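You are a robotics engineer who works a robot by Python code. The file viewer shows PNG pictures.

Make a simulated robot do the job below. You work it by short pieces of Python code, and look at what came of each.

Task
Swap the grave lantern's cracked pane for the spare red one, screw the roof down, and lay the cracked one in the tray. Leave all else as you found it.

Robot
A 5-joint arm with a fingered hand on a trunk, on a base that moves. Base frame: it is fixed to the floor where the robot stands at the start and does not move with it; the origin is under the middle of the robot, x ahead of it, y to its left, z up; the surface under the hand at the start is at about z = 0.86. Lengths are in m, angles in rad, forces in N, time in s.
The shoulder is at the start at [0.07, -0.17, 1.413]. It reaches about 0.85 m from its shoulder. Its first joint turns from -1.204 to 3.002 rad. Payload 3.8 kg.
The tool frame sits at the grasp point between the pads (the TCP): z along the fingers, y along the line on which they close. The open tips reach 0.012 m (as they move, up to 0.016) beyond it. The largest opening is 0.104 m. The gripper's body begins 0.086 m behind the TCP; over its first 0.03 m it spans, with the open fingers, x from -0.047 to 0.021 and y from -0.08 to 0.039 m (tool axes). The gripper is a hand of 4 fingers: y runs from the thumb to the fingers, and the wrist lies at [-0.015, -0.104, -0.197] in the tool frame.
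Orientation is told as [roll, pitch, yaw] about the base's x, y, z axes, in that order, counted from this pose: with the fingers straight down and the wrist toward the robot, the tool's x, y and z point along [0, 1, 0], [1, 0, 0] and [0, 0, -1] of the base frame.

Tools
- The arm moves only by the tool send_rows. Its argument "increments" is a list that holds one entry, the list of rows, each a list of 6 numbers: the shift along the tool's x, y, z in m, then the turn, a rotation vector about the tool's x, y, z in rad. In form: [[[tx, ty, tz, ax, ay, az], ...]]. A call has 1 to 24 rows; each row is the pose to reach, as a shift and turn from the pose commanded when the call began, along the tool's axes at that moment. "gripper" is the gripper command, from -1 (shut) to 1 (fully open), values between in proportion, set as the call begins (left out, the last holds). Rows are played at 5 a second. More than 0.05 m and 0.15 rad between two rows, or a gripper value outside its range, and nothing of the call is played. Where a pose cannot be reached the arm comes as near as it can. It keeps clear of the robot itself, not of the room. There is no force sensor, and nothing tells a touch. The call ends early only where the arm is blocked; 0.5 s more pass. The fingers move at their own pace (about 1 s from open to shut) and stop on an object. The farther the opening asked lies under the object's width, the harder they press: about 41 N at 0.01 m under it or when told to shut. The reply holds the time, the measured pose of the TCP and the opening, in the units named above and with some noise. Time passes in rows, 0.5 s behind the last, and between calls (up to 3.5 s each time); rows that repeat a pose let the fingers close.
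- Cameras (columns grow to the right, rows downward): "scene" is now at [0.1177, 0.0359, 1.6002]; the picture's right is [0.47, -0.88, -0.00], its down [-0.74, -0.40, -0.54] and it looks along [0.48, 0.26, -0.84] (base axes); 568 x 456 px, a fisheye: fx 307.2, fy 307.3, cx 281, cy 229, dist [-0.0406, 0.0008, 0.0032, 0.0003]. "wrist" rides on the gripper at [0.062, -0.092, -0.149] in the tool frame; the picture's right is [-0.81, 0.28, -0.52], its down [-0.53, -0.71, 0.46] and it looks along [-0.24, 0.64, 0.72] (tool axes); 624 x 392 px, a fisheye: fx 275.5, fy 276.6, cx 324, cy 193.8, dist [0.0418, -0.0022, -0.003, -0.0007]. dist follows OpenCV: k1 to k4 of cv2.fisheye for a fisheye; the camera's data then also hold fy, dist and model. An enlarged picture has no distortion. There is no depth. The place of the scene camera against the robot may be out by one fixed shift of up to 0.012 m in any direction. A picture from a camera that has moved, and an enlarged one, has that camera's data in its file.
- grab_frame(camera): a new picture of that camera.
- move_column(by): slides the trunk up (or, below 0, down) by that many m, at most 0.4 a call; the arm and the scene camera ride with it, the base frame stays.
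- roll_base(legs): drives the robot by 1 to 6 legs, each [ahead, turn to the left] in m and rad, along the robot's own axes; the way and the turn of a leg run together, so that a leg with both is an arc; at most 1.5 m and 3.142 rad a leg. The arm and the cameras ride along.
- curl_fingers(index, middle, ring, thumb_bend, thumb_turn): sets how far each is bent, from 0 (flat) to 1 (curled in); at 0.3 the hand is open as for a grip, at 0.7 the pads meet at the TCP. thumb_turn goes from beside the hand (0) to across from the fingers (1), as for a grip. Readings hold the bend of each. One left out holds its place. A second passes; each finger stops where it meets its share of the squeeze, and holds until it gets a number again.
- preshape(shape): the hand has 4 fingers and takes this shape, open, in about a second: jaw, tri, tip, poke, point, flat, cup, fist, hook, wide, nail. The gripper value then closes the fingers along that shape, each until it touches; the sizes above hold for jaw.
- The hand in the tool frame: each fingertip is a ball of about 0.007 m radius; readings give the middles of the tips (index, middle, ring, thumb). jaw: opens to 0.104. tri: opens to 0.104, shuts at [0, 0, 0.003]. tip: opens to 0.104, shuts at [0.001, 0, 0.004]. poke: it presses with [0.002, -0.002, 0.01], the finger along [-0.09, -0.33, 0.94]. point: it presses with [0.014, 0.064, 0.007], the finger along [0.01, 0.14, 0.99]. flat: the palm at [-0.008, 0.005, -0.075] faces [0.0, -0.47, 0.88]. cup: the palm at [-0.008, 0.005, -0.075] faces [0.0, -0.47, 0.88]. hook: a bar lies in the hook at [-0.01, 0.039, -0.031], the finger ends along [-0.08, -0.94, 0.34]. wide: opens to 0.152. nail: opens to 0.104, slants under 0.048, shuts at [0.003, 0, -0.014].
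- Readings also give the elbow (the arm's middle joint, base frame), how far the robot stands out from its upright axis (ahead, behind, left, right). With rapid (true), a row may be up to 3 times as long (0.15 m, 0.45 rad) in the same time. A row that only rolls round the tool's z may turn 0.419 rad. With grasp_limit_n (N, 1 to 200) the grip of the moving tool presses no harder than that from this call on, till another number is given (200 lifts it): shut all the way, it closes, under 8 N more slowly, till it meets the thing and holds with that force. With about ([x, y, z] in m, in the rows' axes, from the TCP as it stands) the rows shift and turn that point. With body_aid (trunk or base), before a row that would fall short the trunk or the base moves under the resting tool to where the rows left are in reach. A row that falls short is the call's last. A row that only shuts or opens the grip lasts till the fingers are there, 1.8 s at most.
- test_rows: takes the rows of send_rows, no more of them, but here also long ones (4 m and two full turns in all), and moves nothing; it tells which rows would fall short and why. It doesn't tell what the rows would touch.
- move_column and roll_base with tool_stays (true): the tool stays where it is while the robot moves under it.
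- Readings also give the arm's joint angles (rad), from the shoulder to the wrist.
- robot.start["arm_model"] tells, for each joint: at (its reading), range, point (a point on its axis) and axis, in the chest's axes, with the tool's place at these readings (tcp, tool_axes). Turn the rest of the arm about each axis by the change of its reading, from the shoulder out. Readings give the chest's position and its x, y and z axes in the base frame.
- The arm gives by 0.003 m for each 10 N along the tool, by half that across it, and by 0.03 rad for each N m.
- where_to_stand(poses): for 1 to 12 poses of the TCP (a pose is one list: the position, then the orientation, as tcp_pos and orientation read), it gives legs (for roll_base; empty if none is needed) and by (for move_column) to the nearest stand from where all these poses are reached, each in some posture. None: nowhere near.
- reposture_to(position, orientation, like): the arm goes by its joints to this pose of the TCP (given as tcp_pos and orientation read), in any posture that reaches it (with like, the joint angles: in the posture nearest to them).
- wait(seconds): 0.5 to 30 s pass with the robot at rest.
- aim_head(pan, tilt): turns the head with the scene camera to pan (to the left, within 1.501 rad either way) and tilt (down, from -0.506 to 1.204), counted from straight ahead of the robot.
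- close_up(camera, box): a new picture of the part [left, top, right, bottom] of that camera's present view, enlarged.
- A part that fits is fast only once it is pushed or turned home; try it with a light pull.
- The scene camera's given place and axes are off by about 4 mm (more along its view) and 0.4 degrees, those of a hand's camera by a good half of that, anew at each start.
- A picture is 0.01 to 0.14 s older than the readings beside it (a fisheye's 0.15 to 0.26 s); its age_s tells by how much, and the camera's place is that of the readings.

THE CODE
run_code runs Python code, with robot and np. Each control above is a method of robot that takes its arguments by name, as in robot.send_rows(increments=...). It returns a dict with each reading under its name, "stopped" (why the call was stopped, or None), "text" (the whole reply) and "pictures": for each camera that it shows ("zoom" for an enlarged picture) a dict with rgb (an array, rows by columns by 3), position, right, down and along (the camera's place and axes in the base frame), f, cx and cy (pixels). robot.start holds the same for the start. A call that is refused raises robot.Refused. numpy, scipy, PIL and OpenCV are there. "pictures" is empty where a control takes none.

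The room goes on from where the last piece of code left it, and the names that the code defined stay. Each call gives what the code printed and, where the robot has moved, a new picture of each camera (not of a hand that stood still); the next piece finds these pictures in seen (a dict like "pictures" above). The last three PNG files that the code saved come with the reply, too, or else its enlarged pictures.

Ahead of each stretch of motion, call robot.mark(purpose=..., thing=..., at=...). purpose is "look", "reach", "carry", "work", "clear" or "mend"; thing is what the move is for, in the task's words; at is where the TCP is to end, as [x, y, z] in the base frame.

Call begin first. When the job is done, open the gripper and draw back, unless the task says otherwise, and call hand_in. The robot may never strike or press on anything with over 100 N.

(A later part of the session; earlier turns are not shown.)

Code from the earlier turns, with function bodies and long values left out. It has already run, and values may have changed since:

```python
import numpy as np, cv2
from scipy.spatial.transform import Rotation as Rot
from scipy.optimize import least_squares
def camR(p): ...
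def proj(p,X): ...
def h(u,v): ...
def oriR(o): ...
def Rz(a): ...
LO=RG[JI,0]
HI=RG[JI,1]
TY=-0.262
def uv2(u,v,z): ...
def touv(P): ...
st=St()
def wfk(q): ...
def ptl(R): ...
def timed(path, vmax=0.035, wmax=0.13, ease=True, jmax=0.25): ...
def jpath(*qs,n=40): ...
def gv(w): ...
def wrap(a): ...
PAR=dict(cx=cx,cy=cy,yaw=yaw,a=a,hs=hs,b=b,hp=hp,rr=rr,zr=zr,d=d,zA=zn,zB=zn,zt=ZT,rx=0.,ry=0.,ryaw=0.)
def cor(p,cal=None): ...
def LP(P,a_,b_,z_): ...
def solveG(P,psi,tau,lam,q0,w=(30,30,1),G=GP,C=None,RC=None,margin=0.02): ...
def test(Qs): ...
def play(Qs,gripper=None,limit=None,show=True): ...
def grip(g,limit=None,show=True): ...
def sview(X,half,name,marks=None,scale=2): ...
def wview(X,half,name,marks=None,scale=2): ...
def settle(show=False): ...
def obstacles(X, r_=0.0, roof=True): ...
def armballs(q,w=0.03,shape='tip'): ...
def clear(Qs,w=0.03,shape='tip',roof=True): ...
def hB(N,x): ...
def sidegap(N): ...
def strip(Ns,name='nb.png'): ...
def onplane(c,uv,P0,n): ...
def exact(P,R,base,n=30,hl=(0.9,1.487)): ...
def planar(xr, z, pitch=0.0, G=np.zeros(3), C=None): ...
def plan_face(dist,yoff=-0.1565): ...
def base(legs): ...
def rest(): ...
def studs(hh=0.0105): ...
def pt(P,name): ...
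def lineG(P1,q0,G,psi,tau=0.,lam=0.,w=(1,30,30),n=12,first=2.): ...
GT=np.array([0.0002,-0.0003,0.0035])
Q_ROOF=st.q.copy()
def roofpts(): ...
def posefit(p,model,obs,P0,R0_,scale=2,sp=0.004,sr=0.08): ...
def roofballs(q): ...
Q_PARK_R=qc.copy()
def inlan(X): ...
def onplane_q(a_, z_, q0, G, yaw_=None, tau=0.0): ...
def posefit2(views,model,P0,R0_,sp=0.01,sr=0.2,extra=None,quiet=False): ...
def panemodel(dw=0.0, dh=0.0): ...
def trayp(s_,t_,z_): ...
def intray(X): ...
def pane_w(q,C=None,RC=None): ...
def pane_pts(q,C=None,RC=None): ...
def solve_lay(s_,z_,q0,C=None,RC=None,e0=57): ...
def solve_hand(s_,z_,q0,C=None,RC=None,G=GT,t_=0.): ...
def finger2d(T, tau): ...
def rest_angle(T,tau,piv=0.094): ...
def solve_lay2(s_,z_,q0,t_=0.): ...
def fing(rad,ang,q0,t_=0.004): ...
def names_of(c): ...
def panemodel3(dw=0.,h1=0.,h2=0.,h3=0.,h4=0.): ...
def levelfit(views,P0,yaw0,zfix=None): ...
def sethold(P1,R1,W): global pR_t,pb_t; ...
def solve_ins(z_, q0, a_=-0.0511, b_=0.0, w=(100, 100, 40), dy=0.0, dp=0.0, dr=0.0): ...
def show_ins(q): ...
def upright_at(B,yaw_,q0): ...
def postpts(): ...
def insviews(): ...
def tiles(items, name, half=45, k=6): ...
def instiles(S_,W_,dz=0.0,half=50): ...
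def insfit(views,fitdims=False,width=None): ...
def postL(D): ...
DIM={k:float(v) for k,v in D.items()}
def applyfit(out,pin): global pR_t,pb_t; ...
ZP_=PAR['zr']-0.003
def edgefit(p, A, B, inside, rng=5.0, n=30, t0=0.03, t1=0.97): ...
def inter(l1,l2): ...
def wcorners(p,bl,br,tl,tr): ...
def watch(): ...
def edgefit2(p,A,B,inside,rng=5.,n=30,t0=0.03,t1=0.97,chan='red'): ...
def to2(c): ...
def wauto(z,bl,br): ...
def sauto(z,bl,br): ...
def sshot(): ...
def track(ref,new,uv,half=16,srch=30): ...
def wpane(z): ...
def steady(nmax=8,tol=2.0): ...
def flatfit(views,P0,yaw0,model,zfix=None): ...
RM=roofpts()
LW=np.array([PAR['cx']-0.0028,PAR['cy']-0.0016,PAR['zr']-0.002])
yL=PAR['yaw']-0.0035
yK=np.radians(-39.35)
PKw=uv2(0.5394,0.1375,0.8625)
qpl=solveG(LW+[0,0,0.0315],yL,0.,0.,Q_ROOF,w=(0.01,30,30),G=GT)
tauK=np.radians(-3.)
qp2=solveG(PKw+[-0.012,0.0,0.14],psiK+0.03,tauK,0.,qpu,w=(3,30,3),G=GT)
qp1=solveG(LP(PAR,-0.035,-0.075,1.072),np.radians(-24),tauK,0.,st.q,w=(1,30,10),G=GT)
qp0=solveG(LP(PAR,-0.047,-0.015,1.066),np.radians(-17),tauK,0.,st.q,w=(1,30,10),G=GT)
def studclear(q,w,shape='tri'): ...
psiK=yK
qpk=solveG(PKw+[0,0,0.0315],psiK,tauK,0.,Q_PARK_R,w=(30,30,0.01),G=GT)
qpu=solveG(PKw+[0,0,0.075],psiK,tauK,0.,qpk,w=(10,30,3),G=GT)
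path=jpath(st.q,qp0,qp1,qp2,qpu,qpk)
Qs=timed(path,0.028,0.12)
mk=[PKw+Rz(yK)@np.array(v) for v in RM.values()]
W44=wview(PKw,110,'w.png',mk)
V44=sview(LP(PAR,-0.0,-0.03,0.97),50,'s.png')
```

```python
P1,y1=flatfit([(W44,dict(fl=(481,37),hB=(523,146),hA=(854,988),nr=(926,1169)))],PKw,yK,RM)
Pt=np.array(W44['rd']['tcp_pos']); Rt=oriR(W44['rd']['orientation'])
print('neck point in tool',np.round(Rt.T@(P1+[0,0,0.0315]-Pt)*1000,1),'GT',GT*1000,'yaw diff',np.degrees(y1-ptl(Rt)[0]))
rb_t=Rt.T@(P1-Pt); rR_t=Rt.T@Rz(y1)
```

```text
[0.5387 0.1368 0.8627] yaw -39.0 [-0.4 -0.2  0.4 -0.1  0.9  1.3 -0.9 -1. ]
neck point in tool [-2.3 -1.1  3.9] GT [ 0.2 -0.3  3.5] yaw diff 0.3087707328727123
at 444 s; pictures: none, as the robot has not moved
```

```python
p_,R_=wfk(st.q); Gw=p_+R_@(GT+np.array([-0.0024,-0.0008,0.0002]))
q=solveG(Gw,psiK+0.003,tauK,0.,st.q,w=(30,30,3),G=GT); print(np.degrees(ptl(wfk(q)[1])))
rb_t=rb_t+np.array([0.0024,0.0008,-0.0002])
play([q],gripper=gv(0.038)); grip(gv(0.016),41); print(st.r['fingertips'],st.r['gripper_width'])
def roof_q(C,yaw_,q0,w=(30,30,30),dtilt=(0,0)):
    def f(q):
        p,R=wfk(q); Rr=R@rR_t; up=Rr[:,2]
        return np.r_[(p+R@rb_t-C)*5000,wrap(np.arctan2(Rr[1,0],Rr[0,0])-yaw_)*w[0],(up[0]-dtilt[0])*w[1],(up[1]-dtilt[1])*w[2]]
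    return least_squares(f,q0,bounds=(LO+.03,HI-.03)).x
def show_roof(q):
    p,R=wfk(q); Rr=R@rR_t; return 'q %s centre %s yaw %.2f tilt %s'%(np.round(q,3),np.round(touv(p+R@rb_t),4),np.degrees(np.arctan2(Rr[1,0],Rr[0,0])),np.round(np.degrees((Rz(PAR['yaw']).T@Rr)[:2,2]),2))
p_,R_=wfk(st.q); C0=p_+R_@rb_t; yK1=np.radians(-39.0)
w1=roof_q(C0+[0,0,0.03],yK1,st.q,w=(3,30,30)); w2=roof_q(C0+Rz(TY)@[-0.005,0.0,0.12],yK1,w1,w=(0.3,30,30)); w3=roof_q(C0+Rz(TY)@[-0.02,0.03,0.195],yK1,w2,w=(0.3,30,30))
w5=roof_q(LW+[0,0,0.024],yL,qpl); w4=roof_q(LW+Rz(TY)@[0.008,-0.05,0.042],yL,w5,w=(0.3,30,30))
for q in (w1,w2,w3,w4,w5): print(show_roof(q))
path=jpath(st.q,w1,w2,w3,w4,w5); Qs=timed(path,0.025,0.10); print(len(Qs),test(Qs[:24]))
for q in Qs:
    E=roofballs(q); L=np.array([inlan(x) for x in E]); dd=np.c_[np.abs(L[:,0])-0.057,np.abs(L[:,1])-0.057,L[:,2]-(ZP_+0.0165)]
    print(show_roof(q)[-62:],obstacles(E,0.002,False),'studs %.3f'%np.linalg.norm(np.maximum(dd,0),axis=1).min(),clear([q],0.028,'tri',False)['lantern'])
```

```text
[-39.1801  -3.0015  -0.2728]
t 444.9 None | tcp [ 0.5559 -0.0079  0.8992] meas-cmd [1.5 0.6 1.9] [ 0.004  0.    -0.004] w 0.0435 ptl [-39.4  -2.9  -0.1] flex [-1.8 -0.5  1.6]
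t 446.2 None | tcp [ 0.5551 -0.0083  0.8974] meas-cmd [0.7 0.2 0.1] [ 0.004  0.    -0.004] w 0.0181 ptl [-39.4  -2.9  -0.1] flex [-2.1 -0.6  1.5]
[[0.0104, 0.0167, 0.004], [-0.0092, 0.0164, 0.0033], [-0.0252, -0.0064, -0.0613], [0.0003, -0.0174, 0.0017]] 0.0181
q [ 0.226  0.305  1.28  -0.879  0.476] centre [0.5378 0.1353 0.892 ] yaw -40.80 tilt [-0.    0.03]
q [ 0.218  0.357  1.601 -1.22   0.564] centre [0.5328 0.1353 0.982 ] yaw -45.67 tilt [-0.  0.]
q [ 0.239  0.348  1.868 -1.503  0.546] centre [0.5178 0.1653 1.057 ] yaw -45.09 tilt [0. 0.]
q [ 0.168  0.119  2.083 -1.567  0.186] centre [0.4881 0.2759 1.0711] yaw -24.50 tilt [-0.  0.]
q [ 0.122 -0.011  2.076 -1.504 -0.011] centre [0.4801 0.3259 1.0531] yaw -14.56 tilt [-0.   -0.16]
17 every row is in reach
3] centre [0.5375 0.1354 0.8739] yaw -39.70 tilt [-0.02  0.22] {'lantern': 0.027, 'rack': 0.01, 'card': 0.033, 'table': 0.01} studs 0.046 0.02
2] centre [0.5383 0.1352 0.8977] yaw -41.12 tilt [-0.04 -0.  ] {'lantern': 0.027, 'rack': 0.009, 'card': 0.042, 'table': 0.034} studs 0.046 0.035
1] centre [0.5392 0.1329 0.9214] yaw -42.65 tilt [-0.17 -0.06] {'lantern': 0.037, 'rack': 0.024, 'card': 0.052, 'table': 0.058} studs 0.047 0.055
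 ] centre [0.538  0.1305 0.945 ] yaw -44.24 tilt [-0.22 -0.04] {'lantern': 0.045, 'rack': 0.032, 'card': 0.063, 'table': 0.081} studs 0.049 0.077
 ] centre [0.5351 0.1317 0.9686] yaw -45.40 tilt [-0.13  0.  ] {'lantern': 0.043, 'rack': 0.032, 'card': 0.076, 'table': 0.105} studs 0.047 0.097
3] centre [0.531  0.1387 0.9909] yaw -45.72 tilt [ 0.14 -0.01] {'lantern': 0.036, 'rack': 0.036, 'card': 0.091, 'table': 0.127} studs 0.040 0.103
1] centre [0.5262 0.147  1.0128] yaw -45.83 tilt [ 0.55 -0.07] {'lantern': 0.027, 'rack': 0.044, 'card': 0.106, 'table': 0.148} studs 0.032 0.102
6] centre [0.5211 0.1555 1.0345] yaw -45.78 tilt [ 0.76 -0.1 ] {'lantern': 0.019, 'rack': 0.06, 'card': 0.122, 'table': 0.17} studs 0.023 0.1
7] centre [0.5177 0.1648 1.056 ] yaw -45.16 tilt [ 0.1  -0.01] {'lantern': 0.021, 'rack': 0.08, 'card': 0.137, 'table': 0.192} studs 0.017 0.1
1] centre [0.5166 0.1815 1.0722] yaw -42.46 tilt [-1.42  0.16] {'lantern': 0.033, 'rack': 0.104, 'card': 0.151, 'table': 0.207} studs 0.025 0.096
7] centre [0.5119 0.2036 1.0791] yaw -38.53 tilt [-1.87  0.16] {'lantern': 0.039, 'rack': 0.124, 'card': 0.164, 'table': 0.213} studs 0.031 0.086
1] centre [0.5055 0.2265 1.081 ] yaw -34.25 tilt [-1.77  0.12] {'lantern': 0.041, 'rack': 0.143, 'card': 0.177, 'table': 0.215} studs 0.033 0.077
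 ] centre [0.4981 0.2491 1.0792] yaw -29.85 tilt [-1.29  0.07] {'lantern': 0.039, 'rack': 0.162, 'card': 0.188, 'table': 0.214} studs 0.032 0.068
5] centre [0.4901 0.271  1.0733] yaw -25.50 tilt [-0.33  0.02] {'lantern': 0.034, 'rack': 0.179, 'card': 0.199, 'table': 0.209} studs 0.027 0.061
1] centre [0.4835 0.2921 1.0643] yaw -21.22 tilt [ 0.6  -0.04] {'lantern': 0.025, 'rack': 0.197, 'card': 0.203, 'table': 0.2} studs 0.018 0.053
3] centre [0.4809 0.3146 1.0568] yaw -16.74 tilt [ 0.3  -0.11] {'lantern': 0.018, 'rack': 0.219, 'card': 0.2, 'table': 0.193} studs 0.011 0.045
1] centre [0.4801 0.3259 1.0531] yaw -14.56 tilt [-0.   -0.16] {'lantern': 0.016, 'rack': 0.229, 'card': 0.198, 'table': 0.189} studs 0.011 0.041
at 446 s; pictures: scene, wrist
```

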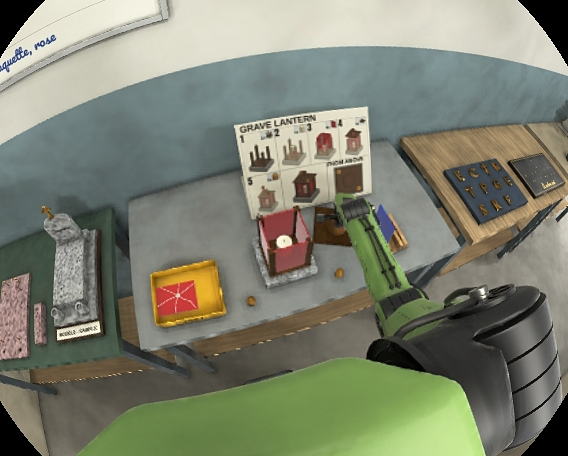

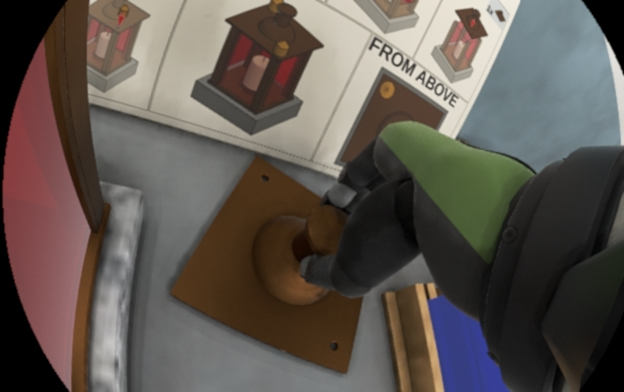

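```python
w1=roof_q(C0+Rz(TY)@[0,0.003,0.03],yK1,st.q,w=(3,30,30)); w3=roof_q(C0+Rz(TY)@[-0.015,0.025,0.195],yK1,w2,w=(0.3,30,30)); w35=roof_q(C0+Rz(TY)@[-0.03,0.08,0.215],yK1,w3,w=(0.03,30,30))
w4=roof_q(LW+Rz(TY)@[0.006,-0.04,0.042],yL,w5,w=(0.3,30,30)); w5=roof_q(LW+[0,0,0.025],yL,w5)
path=jpath(st.q,w1,w2,w3,w35,w4,w5); Qs=timed(path,0.023,0.09); print(len(Qs),test(Qs[:24]))
print('stud clearance',min(np.linalg.norm(np.maximum(np.c_[np.abs(L[:,0])-0.057,np.abs(L[:,1])-0.057,L[:,2]-(ZP_+0.0165)],0),axis=1).min() for L in [np.array([inlan(x) for x in roofballs(q)]) for q in Qs]))
robot.mark(purpose='carry',thing='roof',at=[float(v) for v in LW+[0,0,0.035]])
play(Qs); settle(True); print(st.r['fingertips'],st.r['gripper_width'])
p_,R_=wfk(st.q); mk=[p_+R_@(rb_t+rR_t@np.array(v)) for v in RM.values()]
V45=sview(LP(PAR,0,0,1.0),48,'s.png',mk); W45=wview(LP(PAR,-0.015,0,1.03),118,'w.png',mk)
```

```text
18 every row is in reach
stud clearance 0.01136498183802126
t 450.2 None | tcp [0.5508 0.1911 1.0894] meas-cmd [2.7 0.9 0. ] [0.001 0.001 0.002] w 0.0192 ptl [-14.8  -2.7   0.3] flex [0.8 0.1 1. ]
t 450.7 None | tcp [0.5509 0.1911 1.0895] meas-cmd [2.8 0.9 0.1] [ 0.002  0.    -0.   ] w 0.0192 ptl [-14.9  -2.7   0.3] flex [ 0.7 -0.1  1. ]
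[[0.0104, 0.0167, 0.004], [-0.0084, 0.0155, 0.003], [-0.0262, -0.0042, -0.0649], [0.0004, -0.0186, 0.0027]] 0.0192
at 451 s; pictures: scene, wrist, s.png, w.png
```

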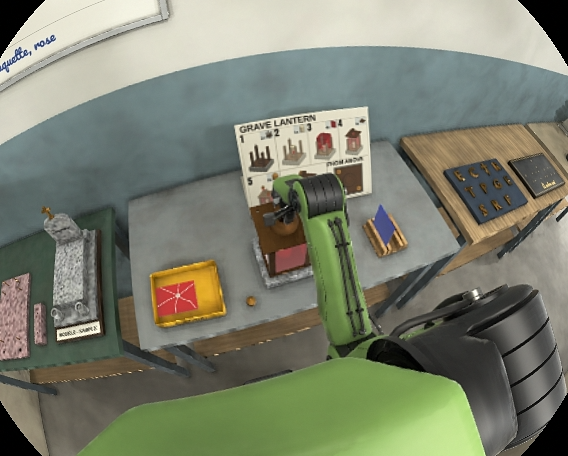

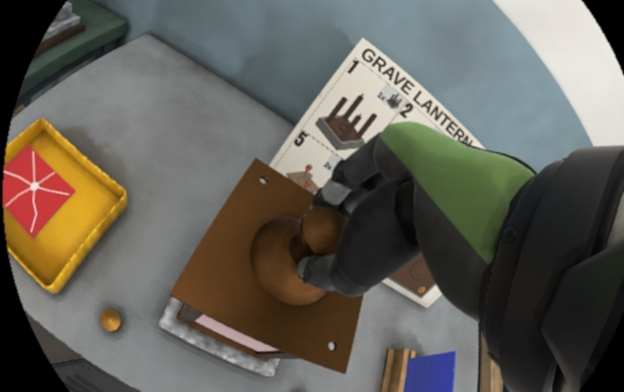

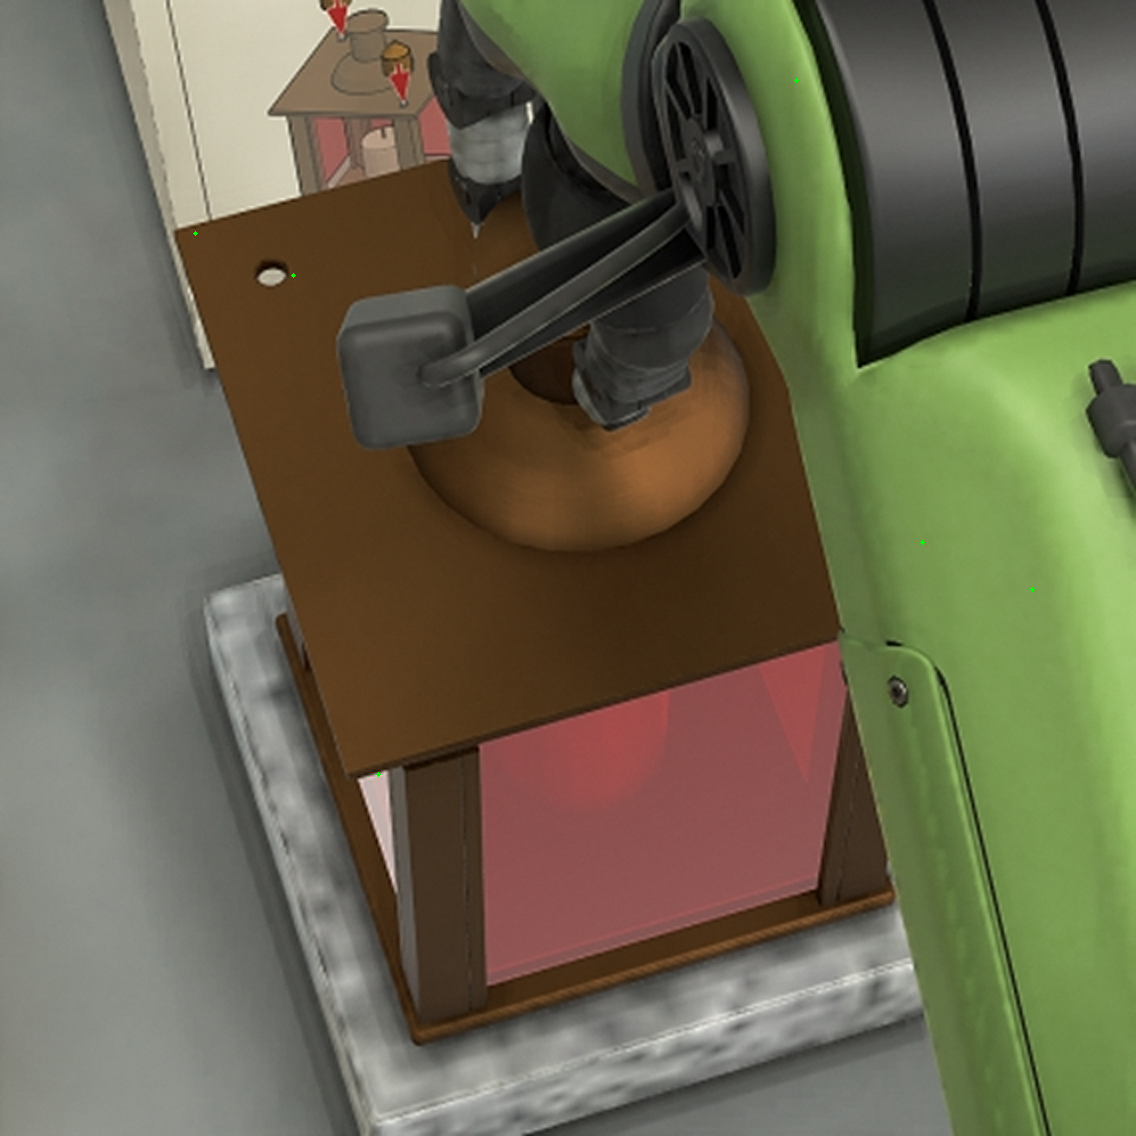

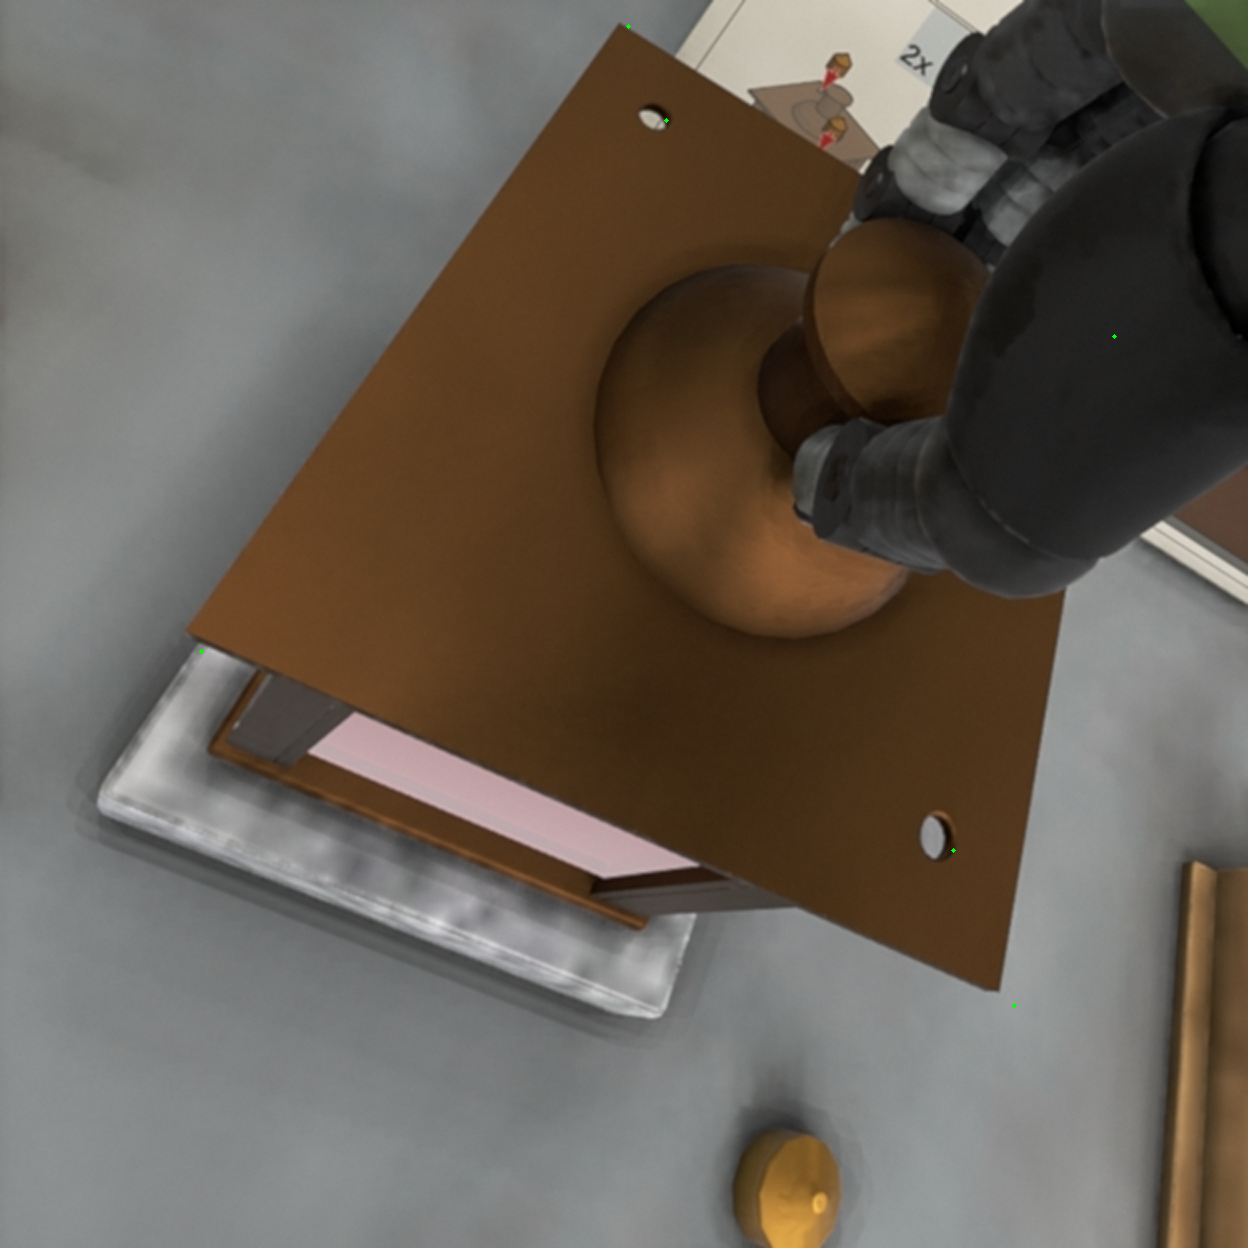

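```python
W45b=wview(LP(PAR,-0.06,0,0.90),58,'w.png')
bkA=tiles([(W45,h(653,117)),(W45,h(938,836)),(W45,h(195,634)),(W45,h(990,985)),(W45,h(620,30)),(V45,h(240,255))],'t.png',35,6)
```

```text
at 451 s; pictures: w.png, t.png
```

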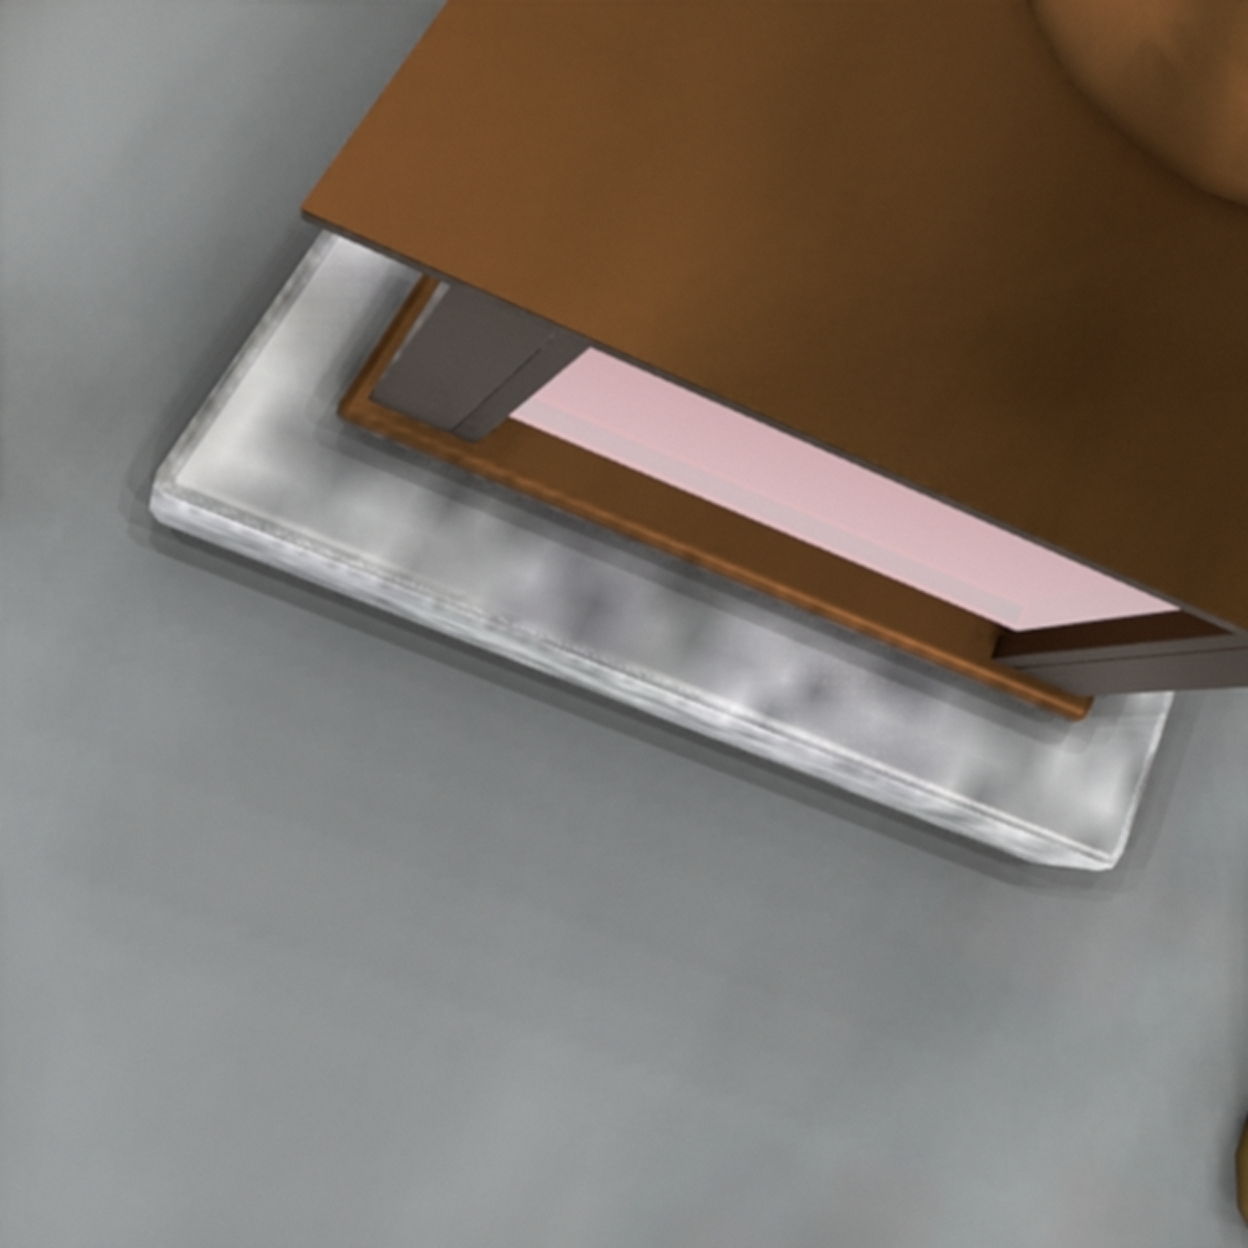

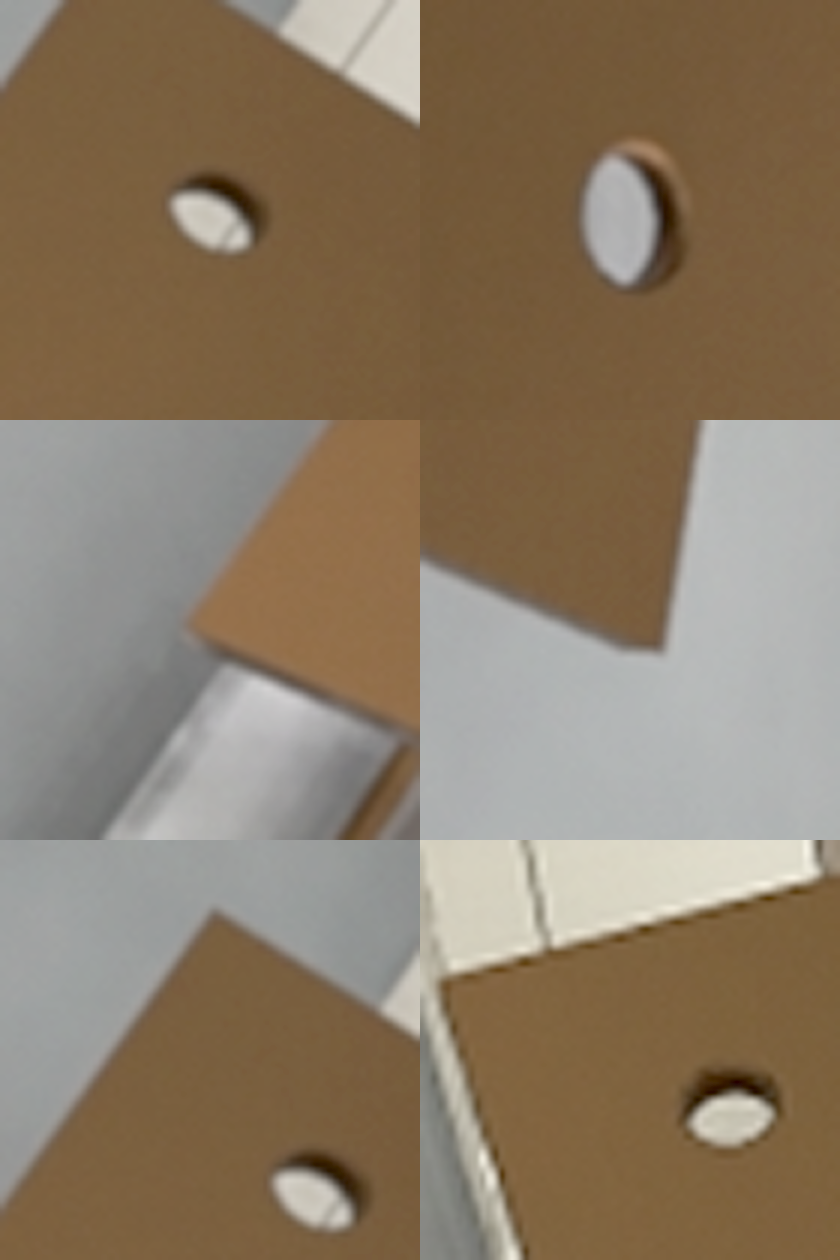

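```python
print(W45['position'],W45b['position'],V44['position'],V45['position'])
def warp_to(ref,new):
    def K(p): return np.array([[p['f'],0,p['cx']],[0,p.get('fy',p['f']) or p['f'],p['cy']],[0,0,1.]])
    Hm=K(new)@camR(new).T@camR(ref)@np.linalg.inv(K(ref)); o=dict(new); H_,W_=np.asarray(new['rgb']).shape[:2]
    o['rgb']=cv2.warpPerspective(np.asarray(ref['rgb']).astype(np.uint8),Hm,(W_,H_),flags=cv2.INTER_CUBIC); return o,Hm
Vw,Hm=warp_to(V44,V45)
offs=[track(Vw,V45,uv,14,10) for uv in ((420,1030),(480,1000),(822,900),(225,610),(380,1100))]; print(offs)
o44=dict(Lout=(290,729),Rout=(791,586),sA=(763,533),sB=(173,281),FRout=(614,185),FLout=(144,306),Lfoot=(366,953),Rfoot=(687,858))
bkB=tiles([(V44,h(*o44[k])) for k in ('sA','sB','Lout','FRout','Lfoot','Rfoot')],'t.png',35,6)
```

```text
[0.4699 0.2746 1.2351] [0.4699 0.2746 1.2351] [0.2175 0.4128 1.6598] [0.2186 0.4124 1.6597]
[(array([0.3055, 3.7429]), np.float32(0.99029815)), (array([0.4838, 4.1307]), np.float32(0.910181)), (array([-0.1967,  3.8315]), np.float32(0.9679385)), (array([-0.0326,  3.9053]), np.float32(0.9700143)), (array([0.2185, 3.5446]), np.float32(0.954871))]
at 451 s; pictures: t.png
```

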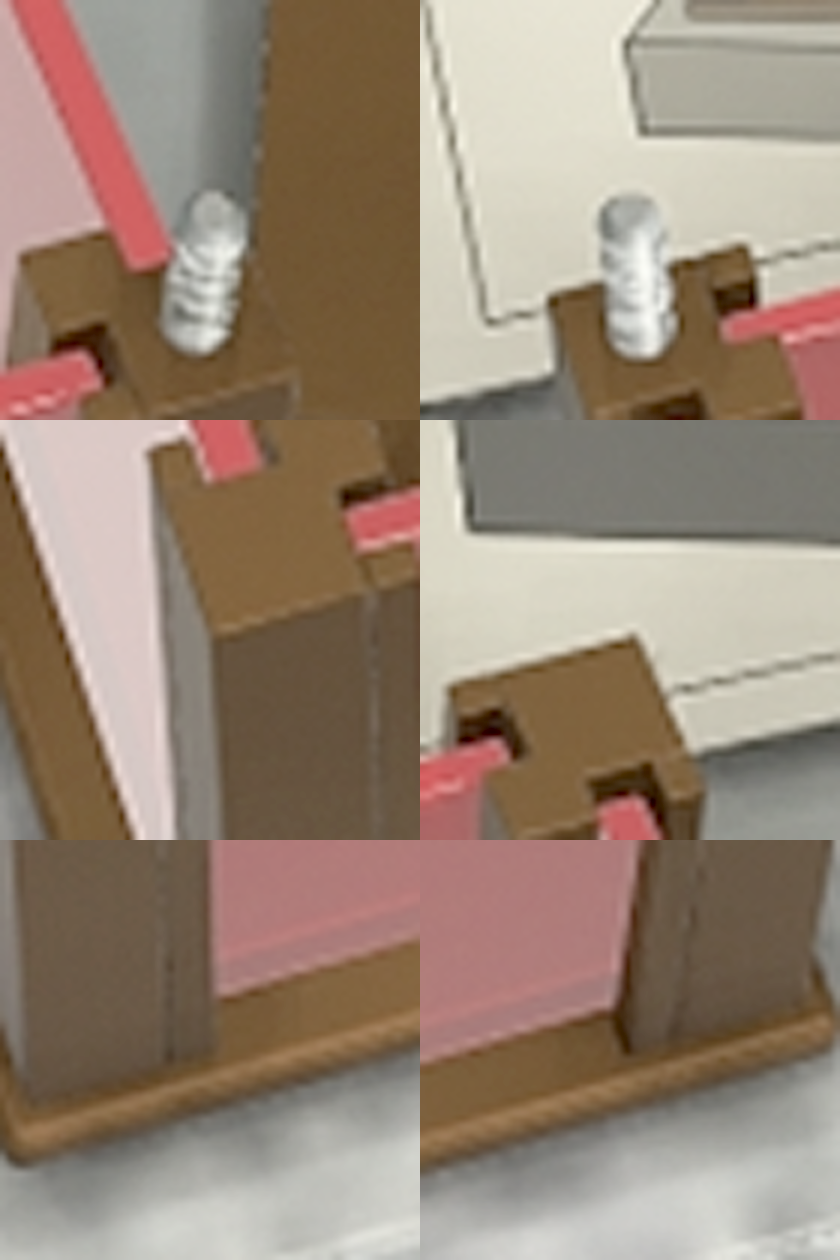

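```python
o44={k:bkB(*v) for k,v in dict(sA=(216,210),sB=(632,213),Rout=(297,381),FLout=(548,298),Lout=(217,638),FRout=(636,634),Lfoot=(215,1055),Lofoot=(24,1102),Rfoot=(634,1052),Rofoot=(806,1005,.8)).items()}
def carry(o,ref,new,probe):
    Vw,Hm=warp_to(ref,new); off=np.median([track(Vw,new,uv,14,10)[0] for uv in probe],0); r={}
    for k,uv in o.items():
        x=Hm@np.r_[h(*uv[:2]),1]; r[k]=tuple(np.array(to2(x[:2]/x[2]))+off*(1. if 'foot' in k else 1.14))+tuple(uv[2:])
    return r
def lanmodel():
    D=DIM; M=postL(D); PO_=D['PO']
    M.update(FLout=(PO_,PO_,0),FRout=(PO_,-PO_,0),Lofoot=(-PO_,PO_,D['FH']),Rofoot=(-PO_,-PO_,D['FH']),Lsfoot=(-PO_,D['GB'],D['FH']),Rsfoot=(-PO_,-D['GB'],D['FH'])); return M
RTH=0.0028
def roofmodel(rr,d_): return dict(nl=(-rr,rr,0),nr=(-rr,-rr,0),fl=(rr,rr,0),fr=(rr,-rr,0),hA=(-d_,-d_,-RTH/2),hB=(d_,d_,-RTH/2))
def rooffit(views,edges=(),redges=(),rr0=0.0676,srr=0.0003):
    # views: (picture, camera index, lantern points, roof points); edges: (view, lantern xy of an upright edge, pixel); redges: (view, corner, corner, pixel) on the roof's top edges
    Rl=Rz(PAR['yaw']); O=LP(PAR,0,0,ZP_); M=lanmodel(); cams=[cor(v[0]) for v in views]; nc=max(v[1] for v in views)+1; d_=(DIM['PO']+DIM['GB'])/2
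    p,R=wfk(st.q); c0=Rl.T@(p+R@rb_t-O); R00=Rl.T@R@rR_t
    def toworld(X,y): return O+Rot.from_rotvec(y[3:]).apply(Rl@np.array(X))+y[:3]
    def roof(x): return c0+x[:3],Rot.from_rotvec(x[3:6]).as_matrix()@R00
    def f(x,full=False):
        c,Rr=roof(x); RMo=roofmodel(rr0+x[6],d_); o=[]
        def pr(j,X): return np.array(proj(cams[j],toworld(X,x[7+6*views[j][1]:13+6*views[j][1]])))
        def dl(j,A,B,uv): a=pr(j,A); b=pr(j,B); t=(b-a)/np.linalg.norm(b-a); w=np.array(h(*uv[:2]))-a; return [(t[0]*w[1]-t[1]*w[0])/.35]
        for j,(pp,ci,lo,ro) in enumerate(views):
            for n,uv in lo.items(): o.append((pr(j,M[n])-np.array(h(*uv[:2])))/(uv[2] if len(uv)>2 else .4))
            for n,uv in ro.items(): o.append((pr(j,c+Rr@np.array(RMo[n]))-np.array(h(*uv[:2])))/(uv[2] if len(uv)>2 else .3))
        for j,xy,uv in edges: o.append(dl(j,(*xy,-0.12),(*xy,0),uv))
        for j,n1,n2,uv in redges: o.append(dl(j,c+Rr@np.array(RMo[n1]),c+Rr@np.array(RMo[n2]),uv))
        res=np.concatenate(o)
        return res if full else np.r_[res,x[:3]/0.01,x[3:6]/0.05,x[6]/srr,np.concatenate([np.r_[(x[7+6*j:10+6*j]-CPRI[views[[v[1] for v in views].index(j)][0]['cam']])/0.0012,x[10+6*j:13+6*j]/0.004] for j in range(nc)])]
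    s=least_squares(f,np.zeros(7+6*nc),x_scale=1e-3); c,Rr=roof(s.x); Cv=np.linalg.inv(s.jac.T@s.jac)
    print('res',np.round(f(s.x,True),1)); print('cams',np.round(s.x[7:].reshape(-1,6)*1000,1),'rr',round((rr0+s.x[6])*1000,2),'sd',np.round(np.sqrt(np.diag(Cv))[:6]*1000,2))
    for n,s_ in (('A',-1),('B',1)):
        X=c+Rr@np.array([s_*d_,s_*d_,-RTH]); print('hole',n,'off stud mm',np.round((X[:2]-s_*d_)*1000,2),'underside over stud top %.1f'%((X[2]-DIM['SH'])*1000))
    print('roof centre',np.round(c*1000,1),'yaw %.2f'%np.degrees(np.arctan2(Rr[1,0],Rr[0,0])),'tilt',np.round(np.degrees(Rr[:2,2]),2))
    return O+Rl@c,Rl@Rr
CPRI=dict(wrist=np.array([-0.0026,-0.0018,-0.0025]),scene=np.array([-0.0003,-0.0004,-0.002]))
probe=((420,1030),(480,1000),(822,900),(225,610),(380,1100)); l45=carry(o44,V44,V45,probe)
PO_=DIM['PO']
views=[(V45,0,l45,dict(hB=bkA(732,1118),fl=bkA(439,978),nl=(349,772,.6))),(W45,1,{},dict(hB=bkA(211,220),hA=bkA(622,219),nl=bkA(186,622),nr=bkA(664,654),fl=bkA(214,907))),(W45b,1,dict(Lfoot=(479,441),Lsfoot=(452,431),Lofoot=(369,398),Rfoot=(992,657),Rofoot=(1089,697,.6)),dict(nl=(301,208)))]
Cr,Rr=rooffit(views,edges=[(2,(-PO_,-PO_),(1240,688)),(2,(-PO_,DIM['GB']),(545,343)),(2,(-PO_,PO_),(450,283))])
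```

```text
res [-0.5  1.7 -0.7 -0.7  1.1 -2.2  0.1 -1.  -1.6  0.5  0.4  0.1  0.1 -1.5  3.3  1.9 -3.3  0.8 -0.6 -0.8  0.9 -0.5  0.   1.5  0.1 -1.   1.5 -0.8  0.3 -0.6 -0.1
  2.4 -0.5 -0.3 -0.2  0.2 -2.2  1.3 -1.   0.2  2.9 -0.2  2.6  0.7 -4.5 -1.8 -0.4 -1.2 -0.2  2.  -2.3]
cams [[-1.   0.6 -0.4 -1.3 -3.8 -1.6]
 [-2.8 -0.8 -1.2 -5.6 -3.2 -2.7]] rr 67.6 sd [0.22 0.11 0.33 5.04 3.43 1.01]
hole A off stud mm [1.32 2.16] underside over stud top 7.5
hole B off stud mm [2.01 1.45] underside over stud top 5.9
roof centre [ 1.7  1.8 25.9] yaw -0.39 tilt [0.23 0.69]
at 451 s; pictures: none, as the robot has not moved
```

```python
def setroof(Cr,Rr):
    global rb_t,rR_t
    p,R=wfk(st.q); rb_t=R.T@(Cr-p); rR_t=R.T@Rr
setroof(Cr,Rr)
def roof_at(z_,q0,a_=0.,b_=0.,dy=0.):
    Rl=Rz(PAR['yaw'])
    def f(q):
        p,R=wfk(q); Rr=Rl.T@R@rR_t; c=inlan(p+R@rb_t)
        return np.r_[(c-[a_,b_,ZP_+z_])*5000,(Rr[1,0]-dy)*200,Rr[0,2]*60,Rr[1,2]*15]
    return least_squares(f,q0,bounds=(LO+.03,HI-.03)).x
Qs=[roof_at(0.0248,st.q,0.0004,0.0004,-0.002)]; Qs.append(roof_at(0.0233,Qs[-1])); Qs.append(roof_at(0.0222,Qs[-1]))
for q in Qs: print(show_roof(q))
play(Qs); settle(True); print(st.r['fingertips'])
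def roofviews():
    V=sview(LP(PAR,0,0,1.0),48,'s.png'); p_,R_=wfk(st.q); Wa=wview(p_+R_@(rb_t+rR_t@np.array(RM['hA'])),30,'w.png'); Wb=wview(p_+R_@(rb_t+rR_t@np.array(RM['hB'])),30,'w.png'); W=wview(LP(PAR,-0.015,0,1.03),118,'w.png')
    bk_=tiles([(Wa,np.array(proj(cor(Wa),p_+R_@(rb_t+rR_t@np.array(RM['hA']))))),(Wb,np.array(proj(cor(Wb),p_+R_@(rb_t+rR_t@np.array(RM['hB']))))),(V,np.array(proj(cor(V),p_+R_@(rb_t+rR_t@np.array(RM['hB']))))),(V,np.array(proj(cor(V),p_+R_@(rb_t+rR_t@np.array(RM['nl'])))))],'t.png',55,6)
    return V,Wa,Wb,W,bk_
V46,W46a,W46b,W46,bk=roofviews()
```

```text
q [ 0.116 -0.009  2.082 -1.5   -0.018] centre [0.4828 0.3286 1.0529] yaw -14.59 tilt [0.   1.07]
q [ 0.113 -0.008  2.08  -1.495 -0.021] centre [0.4824 0.3282 1.0514] yaw -14.47 tilt [0.  1.2]
q [ 0.111 -0.008  2.078 -1.491 -0.021] centre [0.4824 0.3282 1.0503] yaw -14.47 tilt [0.  1.2]
t 451.5 None | tcp [0.5469 0.189  1.0856] meas-cmd [ 0.9 -0.1 -0.1] [0.002 0.    0.001] w 0.0192 ptl [-14.4  -2.9  -0.2] flex [ 0.7 -0.4  1. ]
t 452.0 None | tcp [0.5469 0.189  1.0857] meas-cmd [ 0.9 -0.1 -0. ] [0.002 0.    0.001] w 0.0192 ptl [-14.4  -2.9  -0.2] flex [ 0.7 -0.4  1. ]
[[0.0104, 0.0167, 0.004], [-0.0084, 0.0155, 0.003], [-0.0262, -0.0042, -0.0649], [0.0004, -0.0186, 0.0027]]
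at 452 s; pictures: scene, wrist, s.png, w.png, t.png
```

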